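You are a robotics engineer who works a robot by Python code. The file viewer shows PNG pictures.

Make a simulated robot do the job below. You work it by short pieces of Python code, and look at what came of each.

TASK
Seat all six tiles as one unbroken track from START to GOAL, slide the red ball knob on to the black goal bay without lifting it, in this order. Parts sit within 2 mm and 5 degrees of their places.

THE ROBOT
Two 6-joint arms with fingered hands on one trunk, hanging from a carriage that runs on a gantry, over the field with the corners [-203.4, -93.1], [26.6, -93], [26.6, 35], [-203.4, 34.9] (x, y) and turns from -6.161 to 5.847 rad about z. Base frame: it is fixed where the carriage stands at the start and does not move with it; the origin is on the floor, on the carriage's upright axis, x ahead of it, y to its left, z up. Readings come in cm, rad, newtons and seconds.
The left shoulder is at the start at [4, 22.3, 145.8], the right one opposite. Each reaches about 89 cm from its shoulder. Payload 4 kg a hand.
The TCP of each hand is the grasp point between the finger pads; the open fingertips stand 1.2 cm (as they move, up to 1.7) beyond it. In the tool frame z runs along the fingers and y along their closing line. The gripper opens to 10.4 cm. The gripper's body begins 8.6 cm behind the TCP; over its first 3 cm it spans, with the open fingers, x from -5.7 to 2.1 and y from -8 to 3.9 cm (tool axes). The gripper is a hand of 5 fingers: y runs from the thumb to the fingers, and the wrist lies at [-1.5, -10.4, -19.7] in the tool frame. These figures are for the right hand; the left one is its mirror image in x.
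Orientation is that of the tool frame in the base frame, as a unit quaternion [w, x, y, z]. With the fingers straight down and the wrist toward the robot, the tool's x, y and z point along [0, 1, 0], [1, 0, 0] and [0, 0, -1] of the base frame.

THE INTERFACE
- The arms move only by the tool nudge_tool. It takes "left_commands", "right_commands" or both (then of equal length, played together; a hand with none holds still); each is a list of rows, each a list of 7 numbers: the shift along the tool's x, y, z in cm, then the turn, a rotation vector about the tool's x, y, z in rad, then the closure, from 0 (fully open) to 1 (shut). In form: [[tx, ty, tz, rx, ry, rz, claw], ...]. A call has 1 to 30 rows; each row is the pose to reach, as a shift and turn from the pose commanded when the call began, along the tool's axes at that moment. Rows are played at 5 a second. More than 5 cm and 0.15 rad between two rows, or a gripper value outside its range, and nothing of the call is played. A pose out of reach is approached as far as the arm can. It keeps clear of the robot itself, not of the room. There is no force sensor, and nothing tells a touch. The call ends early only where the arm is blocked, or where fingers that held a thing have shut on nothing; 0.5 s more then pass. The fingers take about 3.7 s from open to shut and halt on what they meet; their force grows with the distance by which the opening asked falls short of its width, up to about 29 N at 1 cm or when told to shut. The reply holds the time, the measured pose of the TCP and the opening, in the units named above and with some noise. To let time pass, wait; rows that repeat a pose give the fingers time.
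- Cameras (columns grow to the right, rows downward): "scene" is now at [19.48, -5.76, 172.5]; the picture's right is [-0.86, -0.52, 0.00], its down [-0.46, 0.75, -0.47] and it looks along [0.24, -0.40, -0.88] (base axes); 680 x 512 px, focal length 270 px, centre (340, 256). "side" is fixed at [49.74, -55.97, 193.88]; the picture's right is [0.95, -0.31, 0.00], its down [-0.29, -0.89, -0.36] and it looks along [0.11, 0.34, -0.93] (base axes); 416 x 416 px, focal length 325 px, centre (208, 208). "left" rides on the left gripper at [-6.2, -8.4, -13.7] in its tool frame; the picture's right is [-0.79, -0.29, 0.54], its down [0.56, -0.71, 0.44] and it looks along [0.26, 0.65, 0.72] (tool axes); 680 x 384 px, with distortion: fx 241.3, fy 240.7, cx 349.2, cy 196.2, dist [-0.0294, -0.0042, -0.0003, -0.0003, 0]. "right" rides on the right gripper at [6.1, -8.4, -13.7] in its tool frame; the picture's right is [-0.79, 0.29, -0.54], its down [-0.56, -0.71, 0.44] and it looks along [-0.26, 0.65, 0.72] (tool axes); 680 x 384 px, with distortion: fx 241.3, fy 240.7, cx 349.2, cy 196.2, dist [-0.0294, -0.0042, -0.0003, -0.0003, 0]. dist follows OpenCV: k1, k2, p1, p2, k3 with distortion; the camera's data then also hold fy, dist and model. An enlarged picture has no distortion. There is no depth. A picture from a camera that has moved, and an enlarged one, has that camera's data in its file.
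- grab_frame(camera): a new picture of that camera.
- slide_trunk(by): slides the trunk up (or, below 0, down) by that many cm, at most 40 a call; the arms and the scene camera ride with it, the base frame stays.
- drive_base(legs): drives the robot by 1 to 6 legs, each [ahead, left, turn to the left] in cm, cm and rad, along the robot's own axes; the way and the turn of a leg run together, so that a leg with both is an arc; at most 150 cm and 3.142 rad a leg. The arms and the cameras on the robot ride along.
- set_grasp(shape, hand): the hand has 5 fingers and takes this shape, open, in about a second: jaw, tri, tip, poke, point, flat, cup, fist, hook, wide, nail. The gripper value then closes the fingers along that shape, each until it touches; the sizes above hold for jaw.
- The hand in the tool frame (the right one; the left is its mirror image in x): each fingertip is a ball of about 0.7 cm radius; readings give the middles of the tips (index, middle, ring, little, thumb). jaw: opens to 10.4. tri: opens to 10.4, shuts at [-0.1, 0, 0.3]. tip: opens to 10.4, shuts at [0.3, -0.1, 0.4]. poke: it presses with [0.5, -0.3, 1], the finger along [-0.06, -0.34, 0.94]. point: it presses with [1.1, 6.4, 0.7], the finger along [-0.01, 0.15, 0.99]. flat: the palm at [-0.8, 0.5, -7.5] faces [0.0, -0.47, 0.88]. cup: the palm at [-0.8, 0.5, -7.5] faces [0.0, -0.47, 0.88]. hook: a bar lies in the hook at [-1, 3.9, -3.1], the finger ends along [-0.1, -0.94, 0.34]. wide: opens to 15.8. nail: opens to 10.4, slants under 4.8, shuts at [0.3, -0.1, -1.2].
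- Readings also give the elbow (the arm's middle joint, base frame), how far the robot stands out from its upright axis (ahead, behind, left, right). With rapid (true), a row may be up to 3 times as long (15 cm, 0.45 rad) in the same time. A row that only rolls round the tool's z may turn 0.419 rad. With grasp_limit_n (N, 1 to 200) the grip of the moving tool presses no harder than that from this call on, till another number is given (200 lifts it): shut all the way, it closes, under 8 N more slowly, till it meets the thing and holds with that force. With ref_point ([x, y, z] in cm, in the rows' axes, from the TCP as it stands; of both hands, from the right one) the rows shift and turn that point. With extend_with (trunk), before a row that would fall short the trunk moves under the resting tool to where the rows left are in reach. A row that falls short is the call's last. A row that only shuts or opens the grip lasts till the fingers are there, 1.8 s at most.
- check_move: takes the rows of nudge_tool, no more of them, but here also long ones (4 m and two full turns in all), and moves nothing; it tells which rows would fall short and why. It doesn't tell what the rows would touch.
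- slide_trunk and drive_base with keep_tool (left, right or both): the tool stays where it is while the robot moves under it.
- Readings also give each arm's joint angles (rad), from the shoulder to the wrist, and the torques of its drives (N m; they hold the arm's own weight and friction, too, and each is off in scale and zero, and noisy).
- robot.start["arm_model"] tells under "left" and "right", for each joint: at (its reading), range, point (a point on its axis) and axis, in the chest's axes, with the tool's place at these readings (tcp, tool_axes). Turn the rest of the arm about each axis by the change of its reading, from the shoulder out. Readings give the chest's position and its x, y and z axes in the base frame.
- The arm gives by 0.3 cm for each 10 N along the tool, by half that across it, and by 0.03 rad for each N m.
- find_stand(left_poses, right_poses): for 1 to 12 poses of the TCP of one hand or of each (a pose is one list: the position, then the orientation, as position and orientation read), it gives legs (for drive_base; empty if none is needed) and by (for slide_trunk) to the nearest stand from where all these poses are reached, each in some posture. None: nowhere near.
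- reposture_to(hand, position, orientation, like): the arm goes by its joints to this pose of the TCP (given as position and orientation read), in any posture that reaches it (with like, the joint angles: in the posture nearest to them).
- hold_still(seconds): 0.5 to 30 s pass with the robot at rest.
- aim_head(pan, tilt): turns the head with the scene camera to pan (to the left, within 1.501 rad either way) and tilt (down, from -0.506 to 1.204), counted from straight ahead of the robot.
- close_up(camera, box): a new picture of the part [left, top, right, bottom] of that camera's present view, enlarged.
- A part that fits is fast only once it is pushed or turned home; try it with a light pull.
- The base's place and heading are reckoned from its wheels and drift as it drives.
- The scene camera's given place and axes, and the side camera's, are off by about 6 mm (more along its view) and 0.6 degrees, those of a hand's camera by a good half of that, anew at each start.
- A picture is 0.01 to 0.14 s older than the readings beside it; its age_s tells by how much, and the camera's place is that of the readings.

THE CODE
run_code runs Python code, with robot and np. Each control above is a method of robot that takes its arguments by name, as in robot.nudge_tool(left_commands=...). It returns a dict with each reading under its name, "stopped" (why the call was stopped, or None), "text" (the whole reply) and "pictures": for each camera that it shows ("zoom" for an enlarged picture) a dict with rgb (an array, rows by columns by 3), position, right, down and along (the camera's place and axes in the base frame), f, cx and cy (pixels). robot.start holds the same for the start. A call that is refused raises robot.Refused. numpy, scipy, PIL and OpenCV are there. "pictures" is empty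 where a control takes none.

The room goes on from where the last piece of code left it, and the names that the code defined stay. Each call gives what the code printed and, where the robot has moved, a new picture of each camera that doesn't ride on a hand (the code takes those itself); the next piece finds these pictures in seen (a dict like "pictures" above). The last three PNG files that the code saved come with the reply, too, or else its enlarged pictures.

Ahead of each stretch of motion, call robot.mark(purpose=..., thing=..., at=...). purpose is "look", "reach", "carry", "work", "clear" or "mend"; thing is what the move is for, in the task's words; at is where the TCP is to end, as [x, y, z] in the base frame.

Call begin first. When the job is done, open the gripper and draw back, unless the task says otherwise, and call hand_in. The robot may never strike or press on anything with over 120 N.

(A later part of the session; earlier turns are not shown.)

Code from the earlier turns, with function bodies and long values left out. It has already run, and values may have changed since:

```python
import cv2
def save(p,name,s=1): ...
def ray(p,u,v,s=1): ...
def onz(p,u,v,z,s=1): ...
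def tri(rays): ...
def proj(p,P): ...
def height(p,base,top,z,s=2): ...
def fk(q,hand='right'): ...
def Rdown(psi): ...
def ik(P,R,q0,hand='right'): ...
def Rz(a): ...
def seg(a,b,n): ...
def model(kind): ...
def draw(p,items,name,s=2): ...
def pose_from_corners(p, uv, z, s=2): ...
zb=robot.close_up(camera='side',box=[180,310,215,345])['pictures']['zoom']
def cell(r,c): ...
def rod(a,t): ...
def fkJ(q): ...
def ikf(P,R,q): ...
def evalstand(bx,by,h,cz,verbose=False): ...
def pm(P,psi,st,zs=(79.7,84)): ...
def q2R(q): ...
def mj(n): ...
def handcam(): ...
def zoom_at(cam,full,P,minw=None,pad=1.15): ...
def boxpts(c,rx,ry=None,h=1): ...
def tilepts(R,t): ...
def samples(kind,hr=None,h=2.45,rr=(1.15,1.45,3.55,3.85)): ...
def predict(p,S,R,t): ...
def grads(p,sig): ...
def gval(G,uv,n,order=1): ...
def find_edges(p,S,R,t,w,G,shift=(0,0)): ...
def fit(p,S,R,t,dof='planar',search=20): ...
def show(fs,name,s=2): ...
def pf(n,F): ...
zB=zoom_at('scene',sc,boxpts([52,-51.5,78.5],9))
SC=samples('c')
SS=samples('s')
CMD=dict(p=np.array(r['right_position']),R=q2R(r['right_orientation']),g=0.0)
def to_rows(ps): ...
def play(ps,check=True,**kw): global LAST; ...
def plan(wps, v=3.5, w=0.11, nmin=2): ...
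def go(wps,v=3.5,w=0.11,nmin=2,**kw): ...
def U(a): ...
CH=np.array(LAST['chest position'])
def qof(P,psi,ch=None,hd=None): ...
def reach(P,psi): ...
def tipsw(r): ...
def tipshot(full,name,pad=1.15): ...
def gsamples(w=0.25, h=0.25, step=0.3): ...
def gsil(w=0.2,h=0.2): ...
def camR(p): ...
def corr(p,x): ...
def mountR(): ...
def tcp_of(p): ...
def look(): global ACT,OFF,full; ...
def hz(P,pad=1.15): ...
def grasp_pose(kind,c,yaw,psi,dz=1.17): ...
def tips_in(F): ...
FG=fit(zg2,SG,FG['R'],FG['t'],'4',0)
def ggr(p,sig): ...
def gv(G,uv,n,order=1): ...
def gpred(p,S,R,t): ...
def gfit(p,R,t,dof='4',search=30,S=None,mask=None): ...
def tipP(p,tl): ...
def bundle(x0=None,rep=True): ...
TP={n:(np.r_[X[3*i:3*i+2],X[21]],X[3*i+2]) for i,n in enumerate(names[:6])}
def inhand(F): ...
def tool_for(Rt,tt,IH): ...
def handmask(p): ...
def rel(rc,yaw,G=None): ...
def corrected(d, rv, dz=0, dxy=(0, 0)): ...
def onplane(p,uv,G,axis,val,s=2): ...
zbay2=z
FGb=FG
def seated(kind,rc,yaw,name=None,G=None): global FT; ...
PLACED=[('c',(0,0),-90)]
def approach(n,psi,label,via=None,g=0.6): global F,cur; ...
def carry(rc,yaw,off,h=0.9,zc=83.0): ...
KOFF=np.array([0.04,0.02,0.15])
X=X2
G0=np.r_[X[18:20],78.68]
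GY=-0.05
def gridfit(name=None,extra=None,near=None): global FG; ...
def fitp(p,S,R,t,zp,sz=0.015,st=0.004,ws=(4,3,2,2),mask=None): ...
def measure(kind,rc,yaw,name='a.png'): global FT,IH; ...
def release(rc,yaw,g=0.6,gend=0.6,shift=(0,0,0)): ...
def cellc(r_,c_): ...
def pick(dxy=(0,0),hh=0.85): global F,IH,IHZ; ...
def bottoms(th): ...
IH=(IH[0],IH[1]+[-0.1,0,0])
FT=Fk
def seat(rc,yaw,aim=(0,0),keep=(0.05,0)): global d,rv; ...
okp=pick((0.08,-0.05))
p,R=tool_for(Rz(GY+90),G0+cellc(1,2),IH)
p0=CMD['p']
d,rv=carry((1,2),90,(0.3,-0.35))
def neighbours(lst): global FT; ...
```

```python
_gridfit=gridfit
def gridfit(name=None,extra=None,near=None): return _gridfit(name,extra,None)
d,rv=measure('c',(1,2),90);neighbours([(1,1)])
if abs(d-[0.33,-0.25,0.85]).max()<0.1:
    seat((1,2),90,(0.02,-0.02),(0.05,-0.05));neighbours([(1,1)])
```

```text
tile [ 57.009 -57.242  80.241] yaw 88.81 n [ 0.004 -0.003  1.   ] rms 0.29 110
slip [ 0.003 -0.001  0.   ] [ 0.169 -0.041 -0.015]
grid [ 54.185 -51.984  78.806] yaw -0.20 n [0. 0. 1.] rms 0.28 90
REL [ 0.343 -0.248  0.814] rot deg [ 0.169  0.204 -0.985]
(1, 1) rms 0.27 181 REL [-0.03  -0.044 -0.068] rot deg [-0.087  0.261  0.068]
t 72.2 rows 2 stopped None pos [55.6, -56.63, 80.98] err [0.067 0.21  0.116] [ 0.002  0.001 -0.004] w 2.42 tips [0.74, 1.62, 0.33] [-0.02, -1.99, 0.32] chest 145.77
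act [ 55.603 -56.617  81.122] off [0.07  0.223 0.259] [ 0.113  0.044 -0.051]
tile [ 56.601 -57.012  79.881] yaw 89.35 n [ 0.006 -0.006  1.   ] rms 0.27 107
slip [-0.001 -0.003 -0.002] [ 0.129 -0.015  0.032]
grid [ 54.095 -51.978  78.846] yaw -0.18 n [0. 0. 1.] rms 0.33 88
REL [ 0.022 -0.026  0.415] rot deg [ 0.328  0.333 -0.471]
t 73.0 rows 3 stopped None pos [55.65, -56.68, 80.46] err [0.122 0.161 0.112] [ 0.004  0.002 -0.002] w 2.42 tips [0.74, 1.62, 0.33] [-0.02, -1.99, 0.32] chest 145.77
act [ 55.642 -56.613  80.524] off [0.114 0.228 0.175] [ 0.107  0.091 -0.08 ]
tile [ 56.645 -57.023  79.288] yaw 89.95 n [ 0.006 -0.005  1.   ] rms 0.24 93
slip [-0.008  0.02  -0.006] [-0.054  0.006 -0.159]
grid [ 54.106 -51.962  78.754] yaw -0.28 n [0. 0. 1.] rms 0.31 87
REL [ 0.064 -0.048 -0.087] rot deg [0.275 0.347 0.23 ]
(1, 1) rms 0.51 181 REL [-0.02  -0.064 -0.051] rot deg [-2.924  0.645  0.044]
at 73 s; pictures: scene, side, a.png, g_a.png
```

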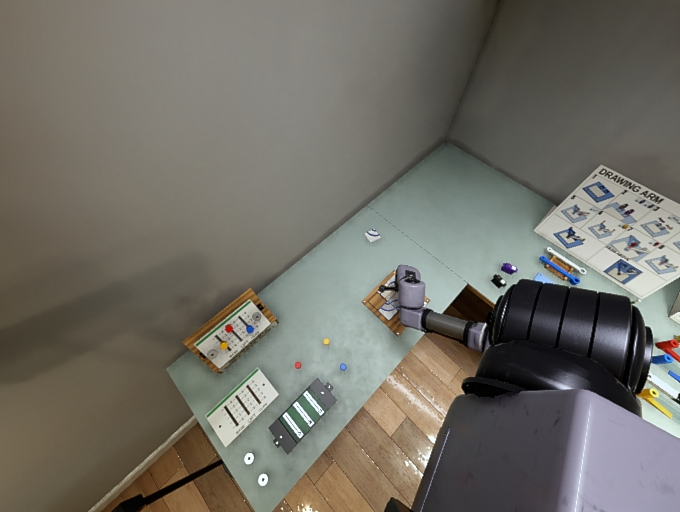

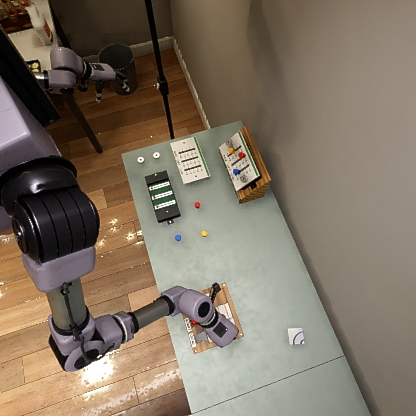

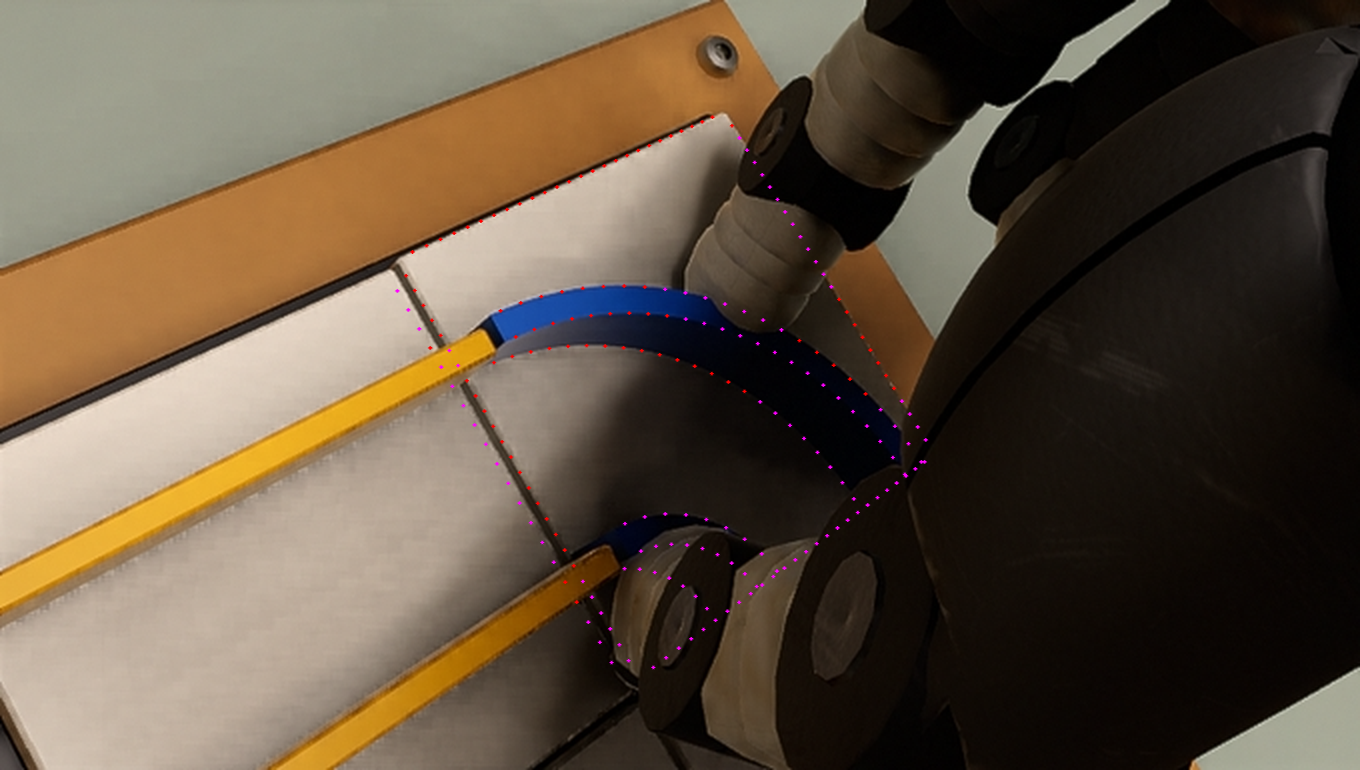

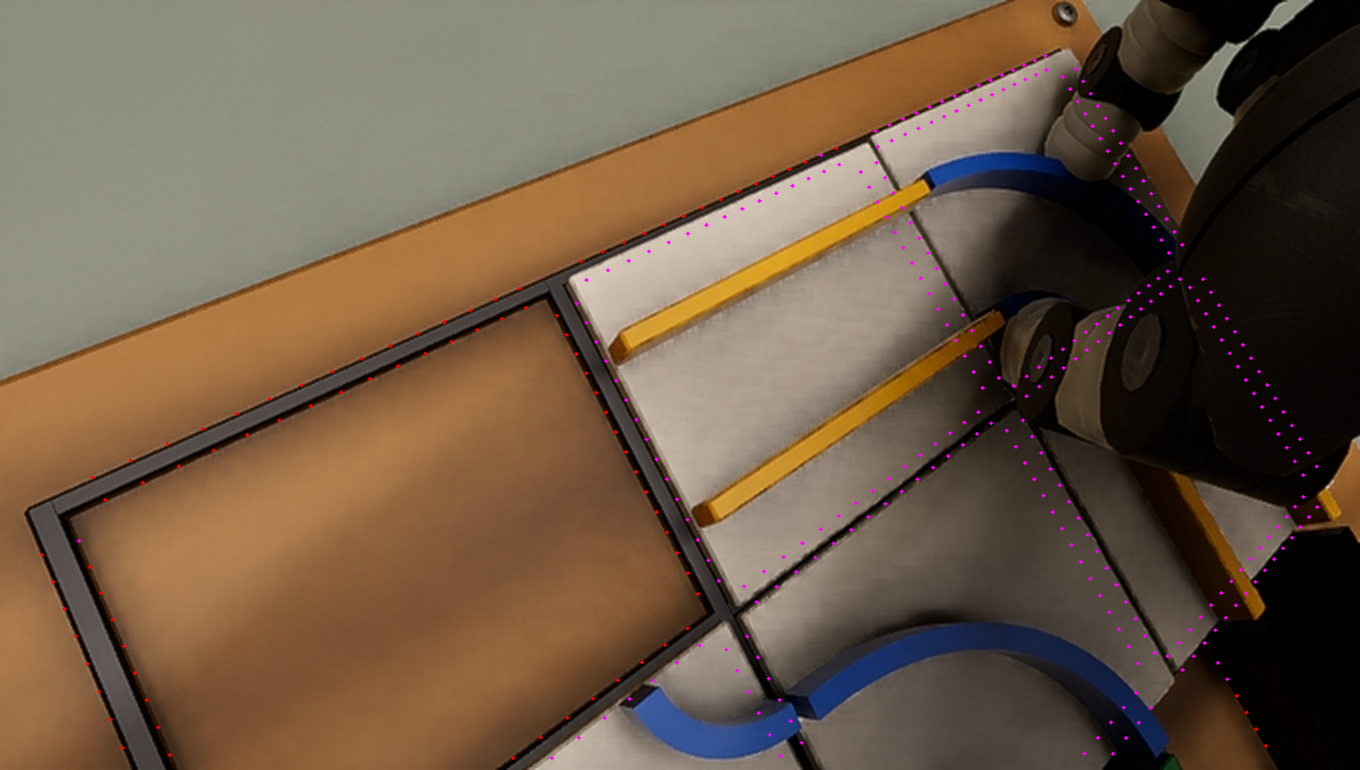

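```python
def seated(kind,rc,yaw,name=None,G=None):
    global FT
    G=G or FG;t=G['t']+G['R']@cellc(*rc);Rt=G['R']@Rz(yaw);S={'c':SC,'s':SS}[kind]
    z=hz(tilepts(Rt,t),1.15);FT=fit(z,S,Rt,t,'planar',10);FT=fit(z,S,FT['R'],FT['t'],'4',0);FT=fitp(z,S,FT['R'],FT['t'],FT['t'][2],1,1,ws=(3,2,2),mask=handmask(z));print(rc,'rms %.2f'%FT['rms'],FT['n'],end=' ')
    if name:show(FT,name)
    return rel(rc,yaw,G)
d,rv=release((1,2),90)
PM=np.array([0.33,-0.15,0]);c,a=TP['D']
for psi in (-72,-66,-60,-54):
    p,R=grasp_pose('c',c,a,psi,1.2);p=p-KOFF
    print(psi,qof(p,psi),robot.check_move(right_commands=to_rows([(p,R,0.6)]))['text'].split('\n')[0])
    for dz in (0,-2,-3):
        print('   ',dz,qof(p,psi,CH+[0,0,dz])[0],qof([56,-47.6,83],psi-77,CH+[0,0,dz])[0])
```

```text
t 76.2 rows 5 stopped None pos [55.48, -56.75, 83.66] err [-0.048  0.091  0.112] [ 0.004  0.002 -0.004] w 3.84 tips [0.86, 2.74, 0.47] [-0.02, -2.79, 0.36] chest 145.76
act [ 55.554 -56.697  83.654] off [0.026 0.144 0.106] [ 0.045  0.032 -0.147]
grid [ 54.147 -51.984  78.678] yaw -0.11 n [0. 0. 1.] rms 0.26 138
(0, 0) rms 0.19 86 REL [ 0.022  0.038 -0.003] rot deg [ 0.517  0.235 -0.36 ]
(0, 1) rms 0.31 149 REL [-0.058 -0.06  -0.025] rot deg [ 0.353 -0.08  -0.054]
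(1, 1) rms 0.19 164 REL [ 0.032 -0.03  -0.005] rot deg [0.66  0.23  0.363]
(1, 2) rms 0.19 154 REL [-0.046  0.031  0.013] rot deg [ 0.338 -0.175  0.063]
-72 (array([ 0.471,  0.451,  0.   ,  0.172, -0.435, -0.559,  1.683]), np.float64(0.0007396425437913838), np.float64(0.13692612057269873), np.float64(0.02031237319601584)) every row is in reach
    0 [ 0.471  0.451  0.     0.172 -0.435 -0.559  1.683] [-0.102  0.199  0.     1.423  0.    -1.939  2.809]
    -2 [ 0.293  0.475  0.     0.562 -0.259 -0.778  1.566] [-0.121  0.212  0.     1.509  0.015 -2.005  2.812]
    -3 [ 0.252  0.487  0.     0.66  -0.223 -0.838  1.547] [-0.129  0.219  0.     1.549  0.023 -2.038  2.815]
-66 (array([ 0.371,  0.462,  0.   ,  0.341, -0.347, -0.569,  1.548]), np.float64(0.0003634036751661002), np.float64(0.30615679555850556), np.float64(0.07703169423349263)) every row is in reach
    0 [ 0.371  0.462  0.     0.341 -0.347 -0.569  1.548] [-0.118  0.179  0.     1.433 -0.079 -1.909  2.711]
    -2 [ 0.247  0.487  0.     0.619 -0.227 -0.731  1.476] [-0.137  0.191  0.     1.517 -0.068 -1.975  2.708]
    -3 [ 0.209  0.5    0.     0.709 -0.193 -0.787  1.459] [-0.145  0.197  0.     1.557 -0.062 -2.007  2.707]
-60 (array([ 0.318,  0.474,  0.   ,  0.417, -0.293, -0.533,  1.435]), np.float64(0.00011674894003059548), np.float64(0.3821886385644351), np.float64(0.1032517432953238)) every row is in reach
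    0 [ 0.318  0.474  0.     0.417 -0.293 -0.533  1.435] [-0.137  0.16   0.     1.445 -0.154 -1.874  2.615]
    -2 [ 0.209  0.5    0.     0.661 -0.189 -0.678  1.379] [-0.155  0.171  0.     1.528 -0.146 -1.938  2.607]
    -3 [ 0.173  0.514  0.     0.747 -0.157 -0.731  1.366] [-0.163  0.177  0.     1.567 -0.141 -1.97   2.603]
-54 (array([ 0.28 ,  0.486,  0.   ,  0.466, -0.234, -0.486,  1.314]), np.float64(5.8990964556333476e-05), np.float64(0.43143085991407815), np.float64(0.12011518845516699)) every row is in reach
    0 [ 0.28   0.486  0.     0.466 -0.234 -0.486  1.314] [-0.158  0.144  0.     1.458 -0.223 -1.833  2.523]
    -2 [ 0.178  0.514  0.     0.694 -0.141 -0.622  1.271] [-0.176  0.153  0.     1.54  -0.217 -1.897  2.51 ]
    -3 [ 0.142  0.529  0.     0.776 -0.111 -0.673  1.263] [-0.183  0.158  0.     1.579 -0.214 -1.928  2.504]
at 76 s; pictures: scene, side, b.png, c.png
```

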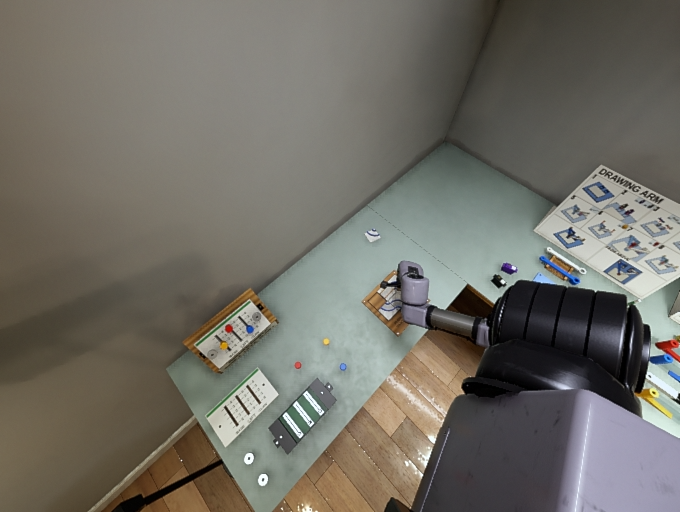

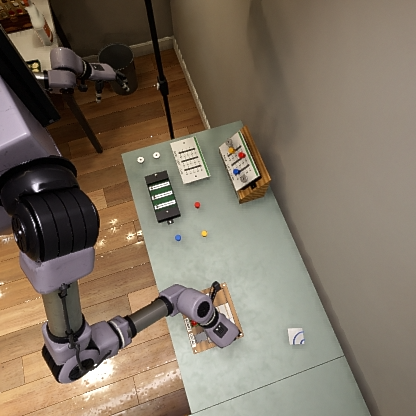

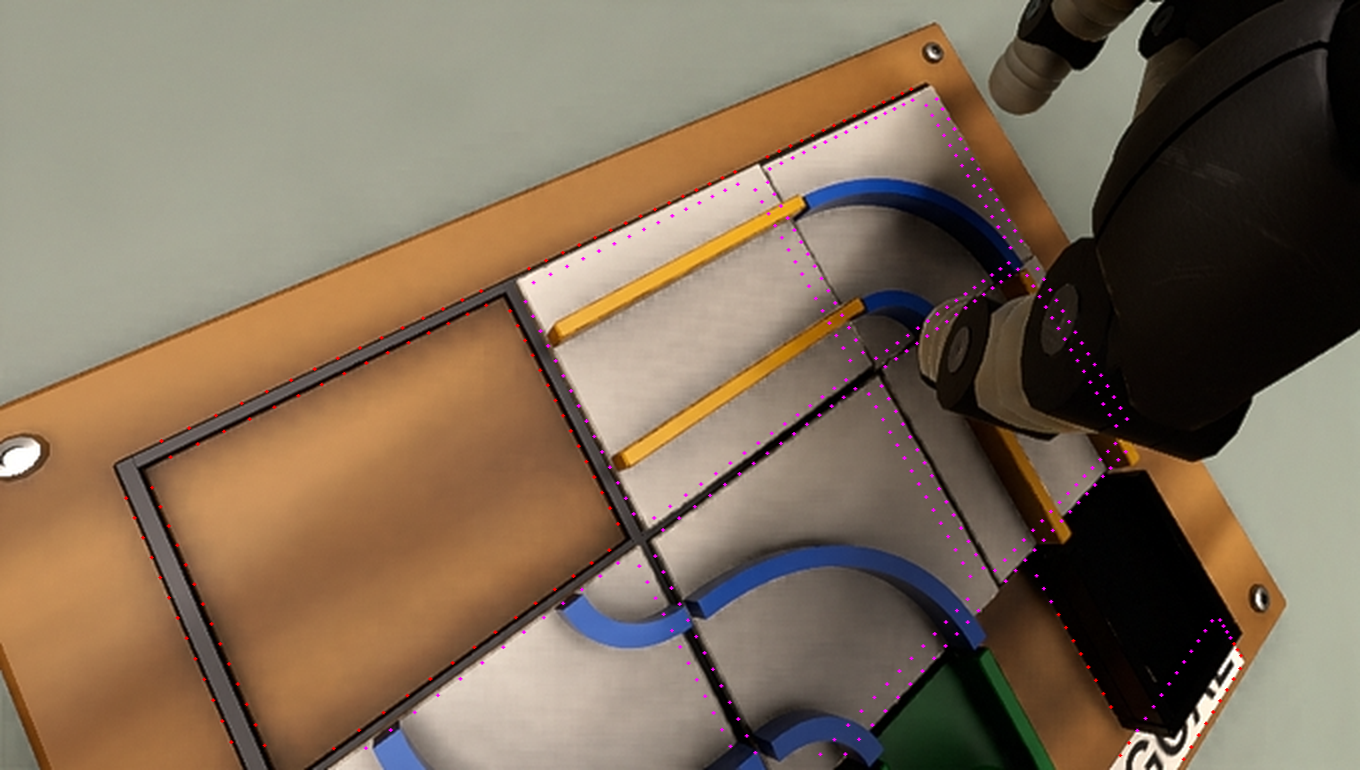

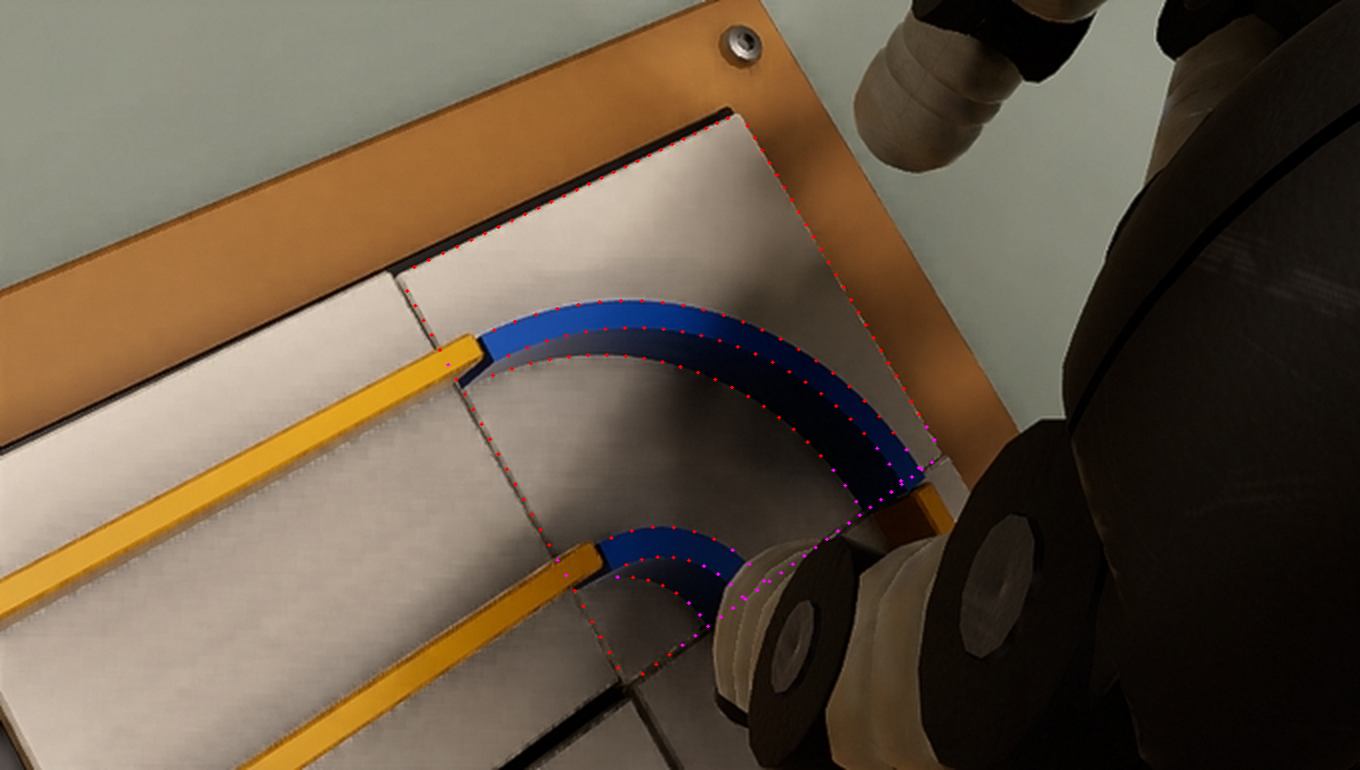

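```python
def grasp_pose(kind,c,yaw,psi,dz=1.17):
    R=Rdown(psi);p=np.array(c)+3.536*U(yaw+45)-2.49*U(psi+11.5)-R@PM;p[2]=c[2]+dz;return p,R
approach('D',-65,'curve tile 4')
```

```text
t 78.9 rows 11 stopped None pos [76.73, -68.07, 81.33] err [-0.045  0.012 -0.046] [0.004 0.001 0.001] w 3.86 tips [0.86, 2.74, 0.47] [-0.02, -2.79, 0.36] chest 145.77
act [ 76.892 -67.947  81.386] off [0.117 0.135 0.01 ] [0.138 0.025 0.185]
D [ 76.899 -66.552  78.736] yaw -105.76 n [0. 0. 1.] rms 0.22 175
tips in tile [[ 2.849  2.817  2.175]
 [-0.751 -1.471  2.297]] r [0.472 5.132]
[0.243, 0.489, 0.0, 0.609, -0.218, -0.705, 1.457]
at 79 s; pictures: scene, side, a.png
```

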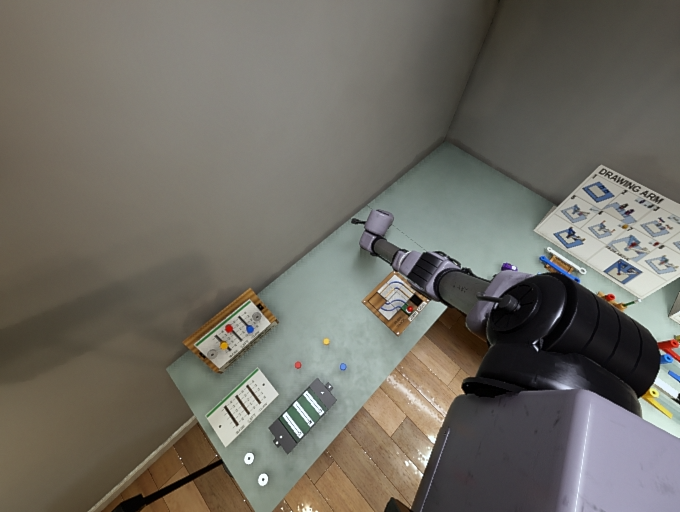

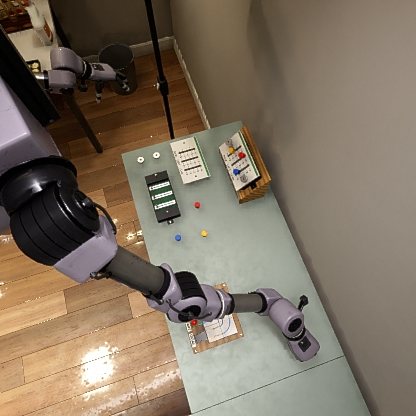

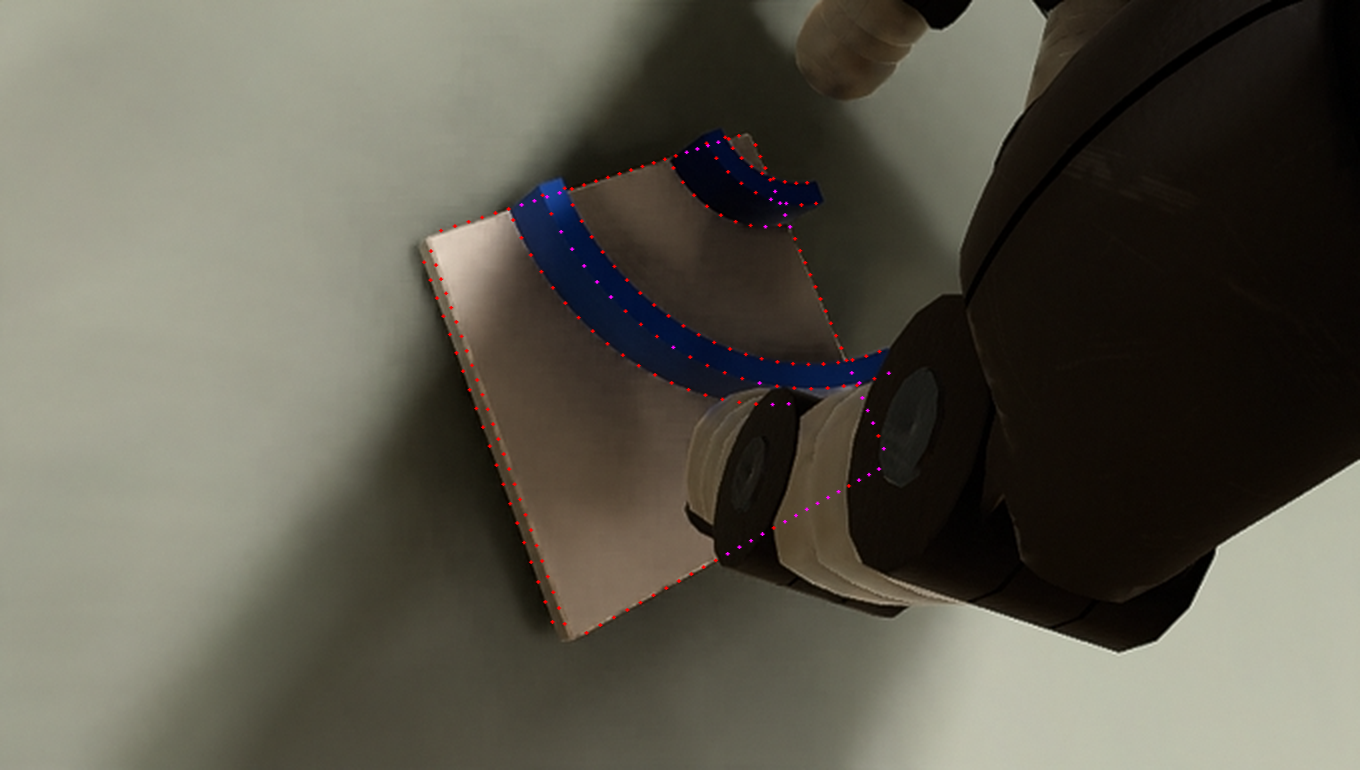

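```python
KOFF=np.array([0.06,0.1,0.15])
if pick((-0.03,0.05),0.83):
    d,rv=carry((1,0),180,(0.35,0.35),zc=82.9);neighbours([(1,1),(1,2)])
```

```text
t 81.4 rows 5 stopped None pos [76.74, -68.1, 80.02] err [-0.005 -0.068  0.064] [ 0.004 -0.001  0.001] w 1.89 tips [0.71, 1.71, 0.4] [-0.16, -2.07, 0.25] chest 145.77
act [ 76.785 -68.009  80.049] off [0.04  0.023 0.093] [0.132 0.065 0.2  ]
D [ 76.712 -66.628  78.803] yaw -103.78 n [0.001 0.002 1.   ] rms 0.30 129
tips in tile [[ 2.207  2.026  0.838]
 [-0.183 -1.028  1.   ]] r [0.557 4.432]
IHZ 1.2453380834849241
t 85.9 rows 20 stopped None pos [55.5, -47.21, 81.38] err [-0.029  0.033  0.087] [ 0.004 -0.     0.001] w 1.98 tips [0.71, 1.62, 0.49] [-0.04, -2.02, 0.25] chest 145.77
act [ 55.559 -47.257  81.432] off [ 0.03  -0.014  0.14 ] [0.115 0.087 0.148]
tile [ 56.91  -46.91   80.185] yaw 178.67 n [ 0.003 -0.005  1.   ] rms 0.35 128
slip [0.061 0.014 0.004] [ 0.054 -0.157  1.431]
grid [ 54.08 -52.13  78.65] yaw -0.08 n [0. 0. 1.] rms 0.14 59
REL [0.322 0.225 0.915] rot deg [ 0.275  0.147 -1.249]
(1, 1) rms 0.41 182 REL [ 0.054 -0.015  0.072] rot deg [0.225 0.142 0.486]
(1, 2) rms 0.32 178 REL [0.013 0.076 0.103] rot deg [ 0.256 -0.175  0.289]
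at 86 s; pictures: scene, side, p.png, a.png, g_a.png
```

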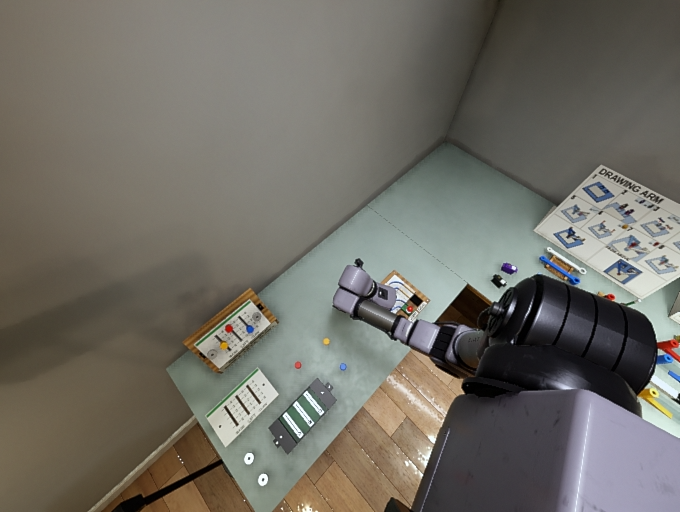

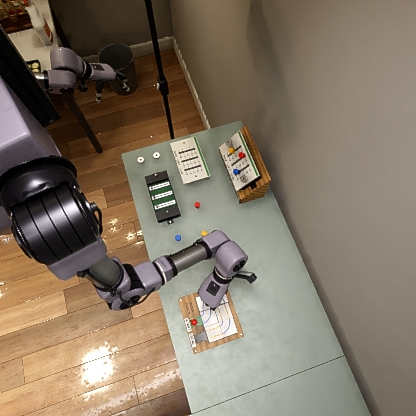

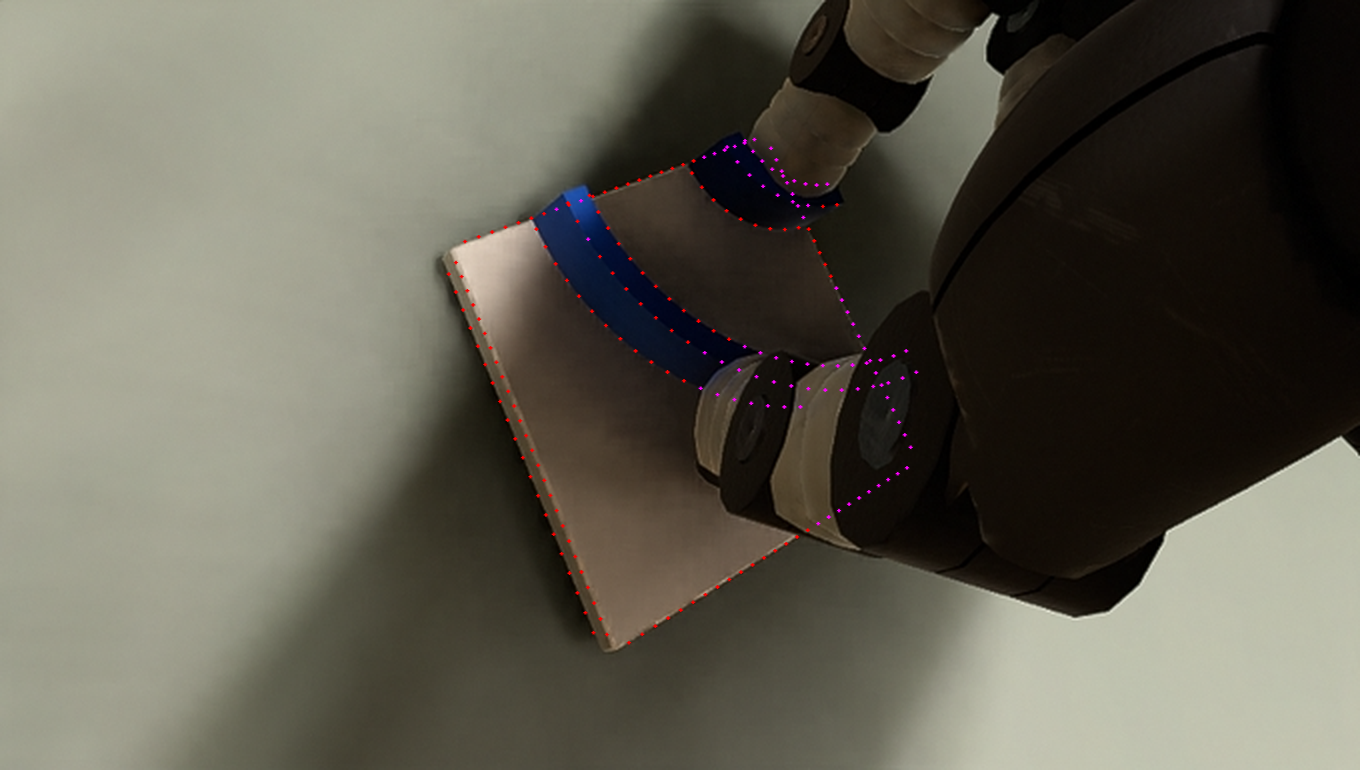

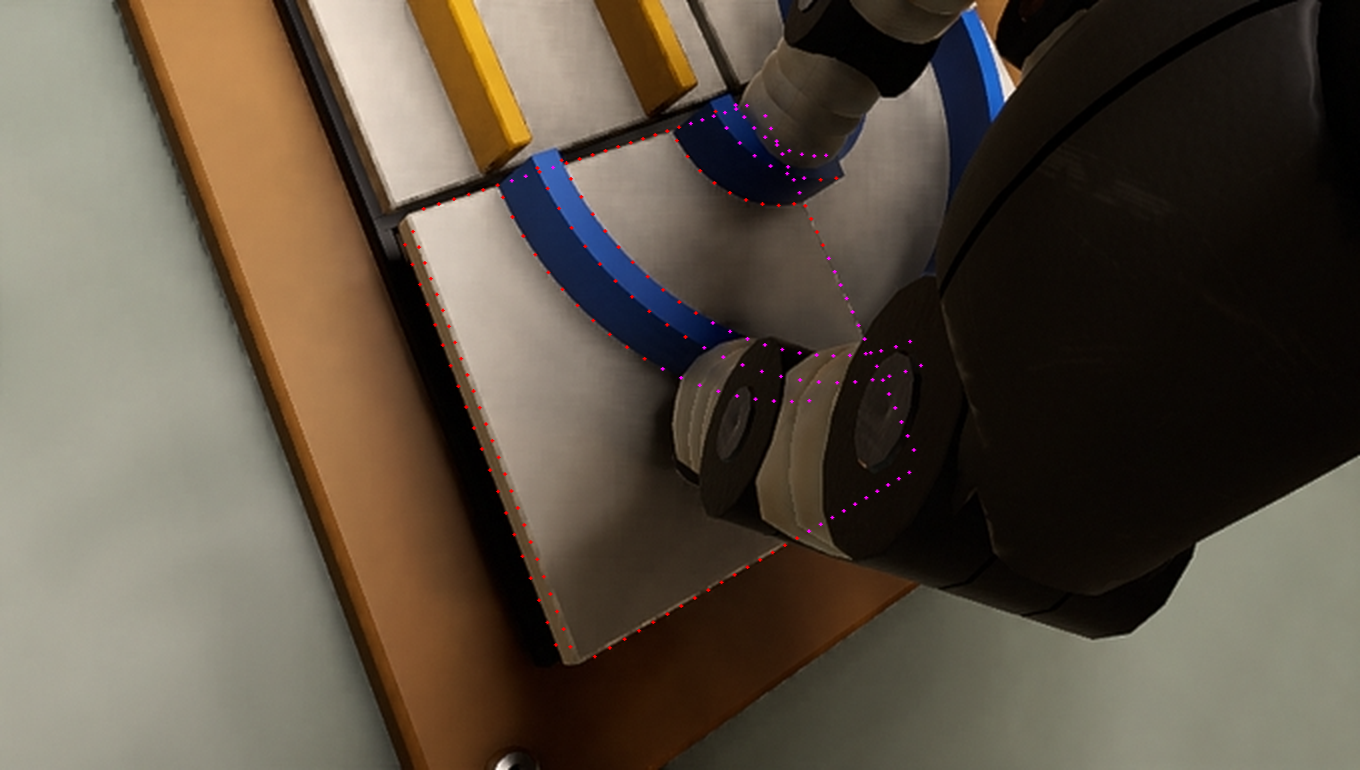

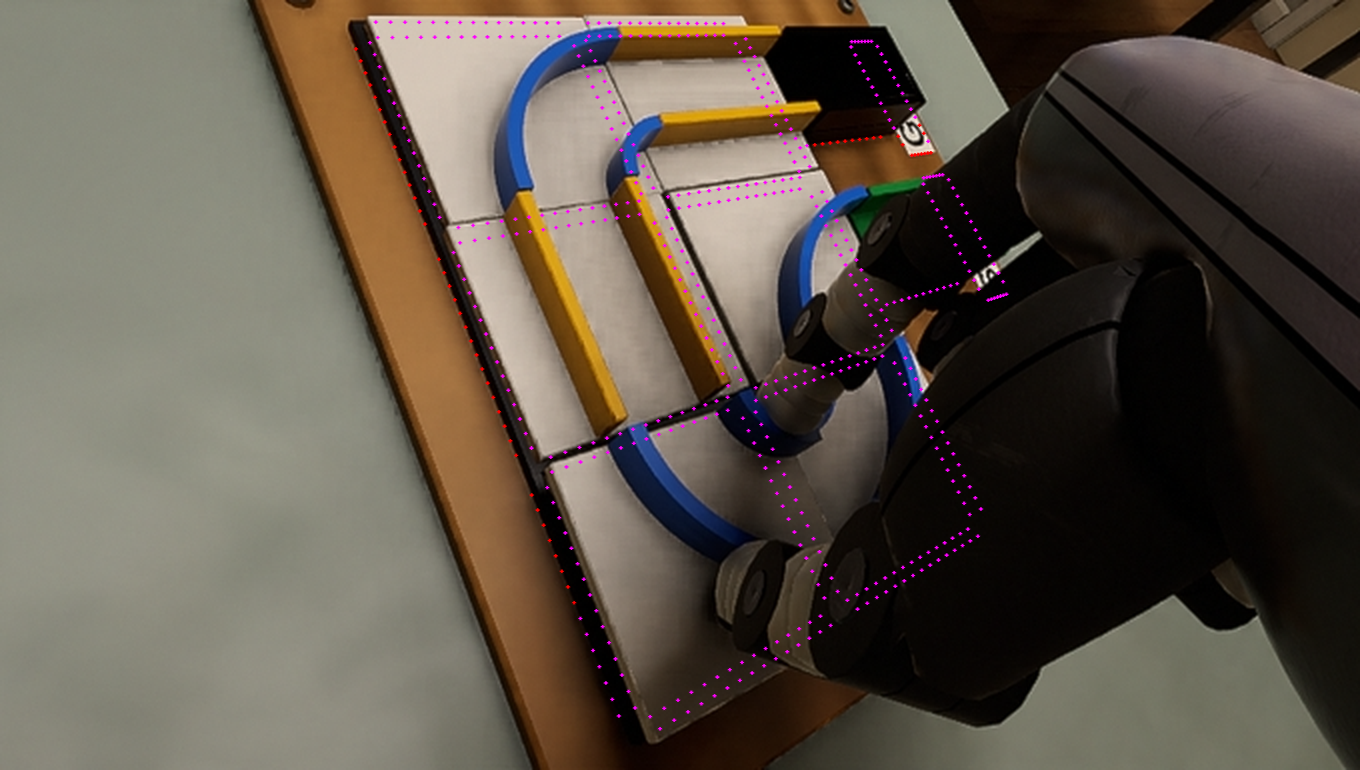

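```python
def gridfit(name=None,extra=None,near=None):
    global FG
    _gridfit(name,extra,None)
    t=FG['t']+FG['R']@cellc(1,1);Rt=FG['R']@Rz(-90);z=hz(tilepts(Rt,t),1.15);Fn=fit(z,SS,Rt,t,'planar',14);Fn=fit(z,SS,Fn['R'],Fn['t'],'4',0);pf('ref',Fn)
    FG=dict(FG);FG['R']=Rz((FG['yaw']+Fn['yaw']+90-0.4)/2);FG['t']=Fn['t']-FG['R']@(cellc(1,1)+[0.035,-0.03,0])
d,rv=measure('c',(1,0),180)
if abs(d-[0.3,0.21,0.85]).max()<0.1:
    seat((1,0),180,(0.025,0.015),(0.06,0.06))
```

```text
tile [ 56.911 -46.911  80.186] yaw 178.58 n [ 0.003 -0.007  1.   ] rms 0.36 124
slip [ 0.001  0.    -0.002] [ 0.06  -0.129  0.09 ]
grid [ 54.089 -52.118  78.678] yaw -0.07 n [0. 0. 1.] rms 0.08 63
ref [ 56.641 -52.146  79.351] yaw -89.49 n [0. 0. 1.] rms 0.39 176
REL [0.306 0.205 0.835] rot deg [ 0.413  0.184 -1.441]
t 86.7 rows 2 stopped None pos [55.32, -47.52, 81.08] err [ 0.006 -0.12   0.224] [ 0.002  0.007 -0.   ] w 2.0 tips [0.71, 1.62, 0.49] [-0.08, -1.97, 0.33] chest 145.77
act [ 55.381 -47.364  80.987] off [0.067 0.036 0.13 ] [0.048 0.44  0.   ]
tile [ 56.679 -46.948  79.743] yaw -179.03 n [ 0.006 -0.004  1.   ] rms 0.38 122
slip [-0.063  0.001 -0.01 ] [ 0.156 -0.074 -1.099]
grid [ 54.102 -52.077  78.576] yaw -0.07 n [0. 0. 1.] rms 0.10 60
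ref [ 56.672 -52.077  79.297] yaw -89.56 n [0. 0. 1.] rms 0.38 177
REL [0.04  0.099 0.446] rot deg [0.213 0.34  0.988]
t 87.6 rows 3 stopped None pos [55.32, -47.38, 80.6] err [0.028 0.082 0.29 ] [-0.004  0.003  0.004] w 2.01 tips [0.68, 1.6, 0.4] [-0.08, -1.97, 0.33] chest 145.78
act [ 55.37  -47.515  80.523] off [ 0.078 -0.053  0.213] [-0.267  0.232  0.181]
tile [ 56.669 -47.119  79.294] yaw 179.93 n [0.001 0.002 1.   ] rms 0.43 125
slip [-0.009  0.004 -0.012] [0.031 0.049 0.235]
grid [ 54.095 -52.168  78.547] yaw -0.08 n [0. 0. 1.] rms 0.10 63
ref [ 56.664 -52.177  79.262] yaw -89.54 n [0. 0. 1.] rms 0.36 171
REL [0.039 0.028 0.032] rot deg [-0.123  0.074 -0.063]
at 88 s; pictures: scene, side, a.png, g_a.png
```

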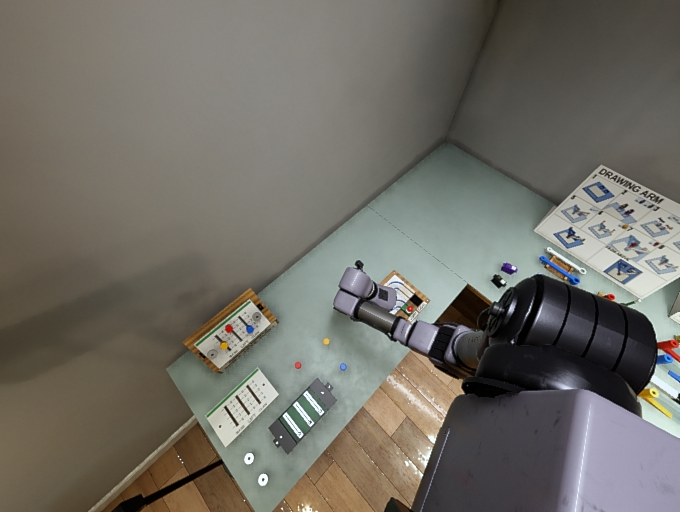

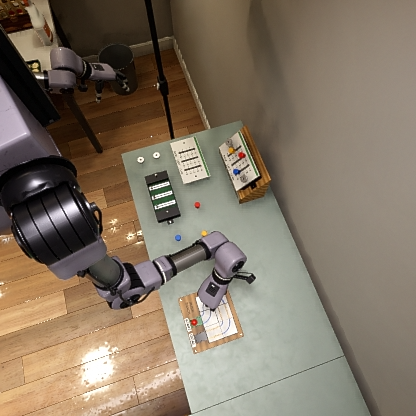

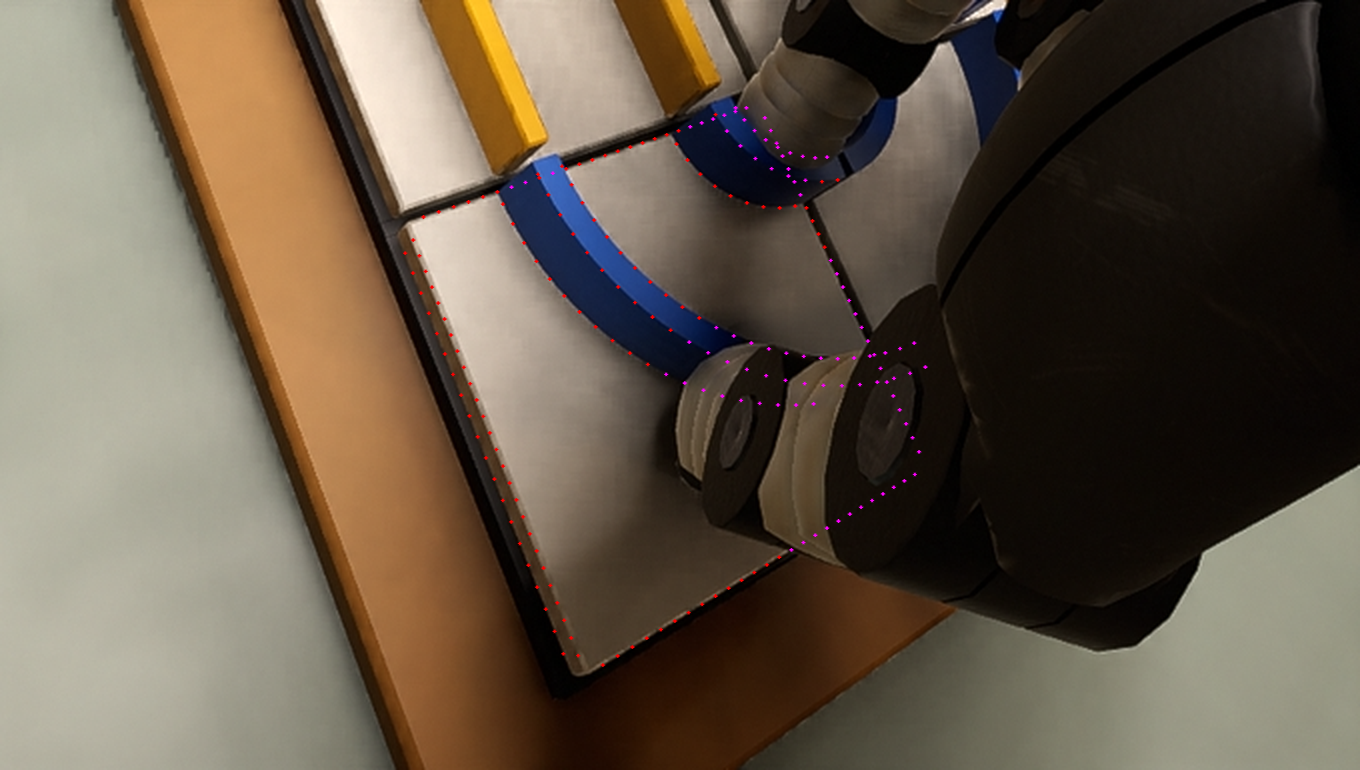

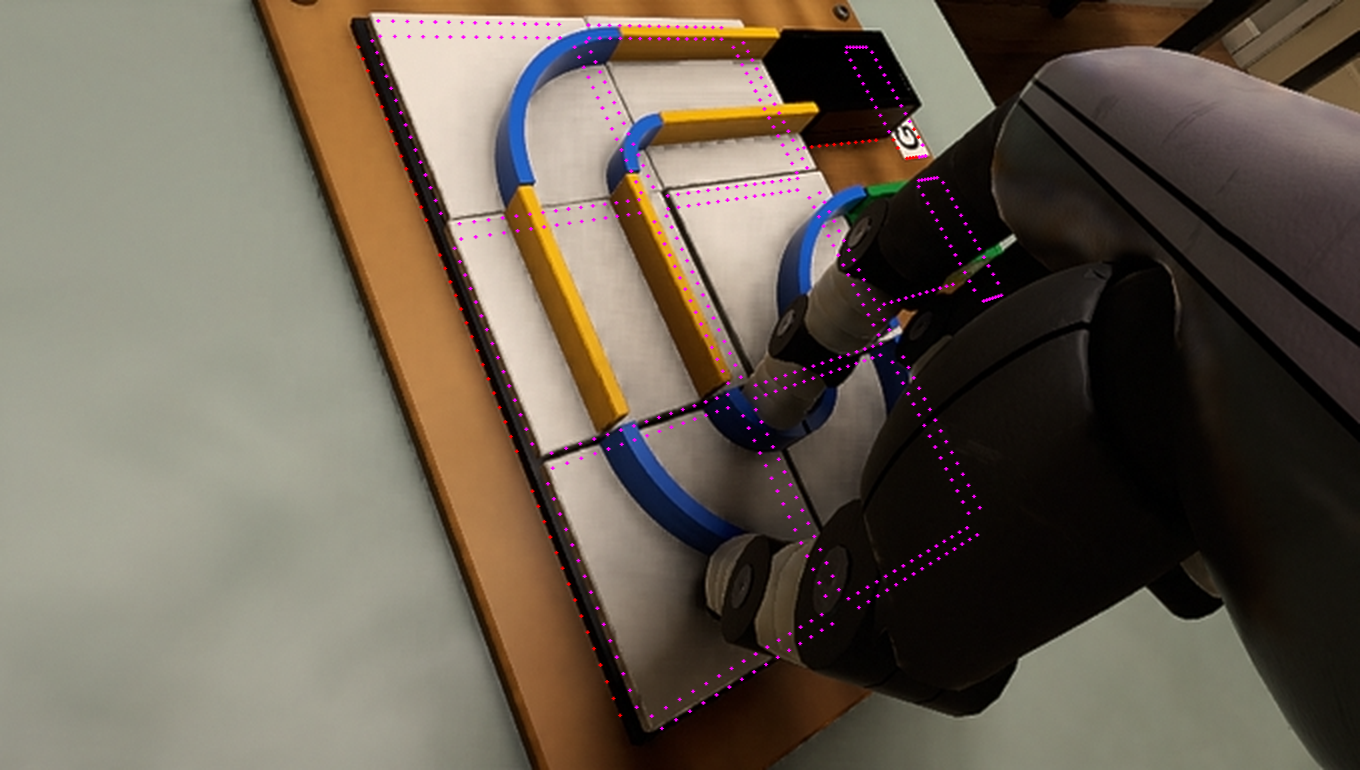

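```python
d,rv=release((1,0),180,g=0.65,gend=0.62)
def ballfit(p,name=None):
    im=p['rgb'].astype(int);m=((im[...,0]>70)&(im[...,0]>2.6*im[...,1])&(im[...,0]>2.6*im[...,2])).astype(np.uint8)
    n,lab,st,ce=cv2.connectedComponentsWithStats(m);k=1+st[1:,4].argmax()
    c=max(cv2.findContours((lab==k).astype(np.uint8),cv2.RETR_EXTERNAL,cv2.CHAIN_APPROX_NONE)[0],key=len)[:,0]+0.5
    D=np.array([ray(p,*q)[1] for q in c]);rng=np.random.default_rng(0);best=None
    for it in range(600):
        try:a=np.linalg.solve(D[rng.choice(len(D),3,False)],np.ones(3))
        except Exception:continue
        na=np.linalg.norm(a)
        if na<=1 or na>1.02:continue
        e=abs(np.arccos(np.clip(D@a/na,-1,1))-np.arccos(1/na))*p['f']<1.0
        if best is None or e.sum()>best.sum():best=e
    a=np.linalg.lstsq(D[best],np.ones(best.sum()),rcond=None)[0];na=np.linalg.norm(a)
    return np.array(p['position']),a/na,np.arccos(1/na)+0.5/p['f'],best.mean()
rs=[]
for p_,G_ in ((zbay2,FGb),(corr(zB,X[31:37]),dict(R=Rz(X[20]),t=G0)),(corr(zb,X[43:49]),dict(R=Rz(X[20]),t=G0))):
    o,dd,al,fr=ballfit(p_);rs.append((G_['R'].T@(o-G_['t']),G_['R'].T@dd,al));print(fr)
BALL,e=tri([(o,dd) for o,dd,al in rs]);print(BALL,e,[np.linalg.norm(BALL-o)*np.sin(al) for o,dd,al in rs])
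```

```text
t 90.1 rows 5 stopped None pos [55.34, -47.53, 83.59] err [ 0.048 -0.068  0.08 ] [-0.004  0.003  0.004] w 3.94 tips [0.78, 2.54, 0.38] [0.03, -2.73, 0.3] chest 145.76
act [ 55.372 -47.515  83.62 ] off [ 0.08  -0.053  0.109] [-0.229  0.215  0.063]
grid [ 54.183 -52.068  78.695] yaw -0.20 n [0. 0. 1.] rms 0.14 65
ref [ 56.7   -52.137  79.326] yaw -89.46 n [0. 0. 1.] rms 0.55 182
(0, 1) rms 0.20 128 REL [ 0.004 -0.007  0.07 ] rot deg [ 0.149 -0.075  0.066]
(0, 2) rms 0.23 182 REL [0.083 0.022 0.056] rot deg [ 0.161  0.543 -0.328]
(1, 1) rms 0.48 183 REL [ 0.038 -0.029  0.009] rot deg [0.441 0.075 0.415]
(1, 2) rms 0.29 178 REL [-0.008  0.07   0.059] rot deg [ 0.265 -0.243  0.038]
(1, 0) rms 0.30 138 REL [0.103 0.028 0.085] rot deg [ 0.207 -0.188 -0.457]
0.7428571428571429
0.9626168224299065
0.9823788546255506
[-7.612  0.004  2.871] [0.01, 0.0, 0.01] [np.float64(1.068833098936664), np.float64(1.057880849242434), np.float64(1.0675886183521708)]
at 90 s; pictures: scene, side, b.png, c.png
```

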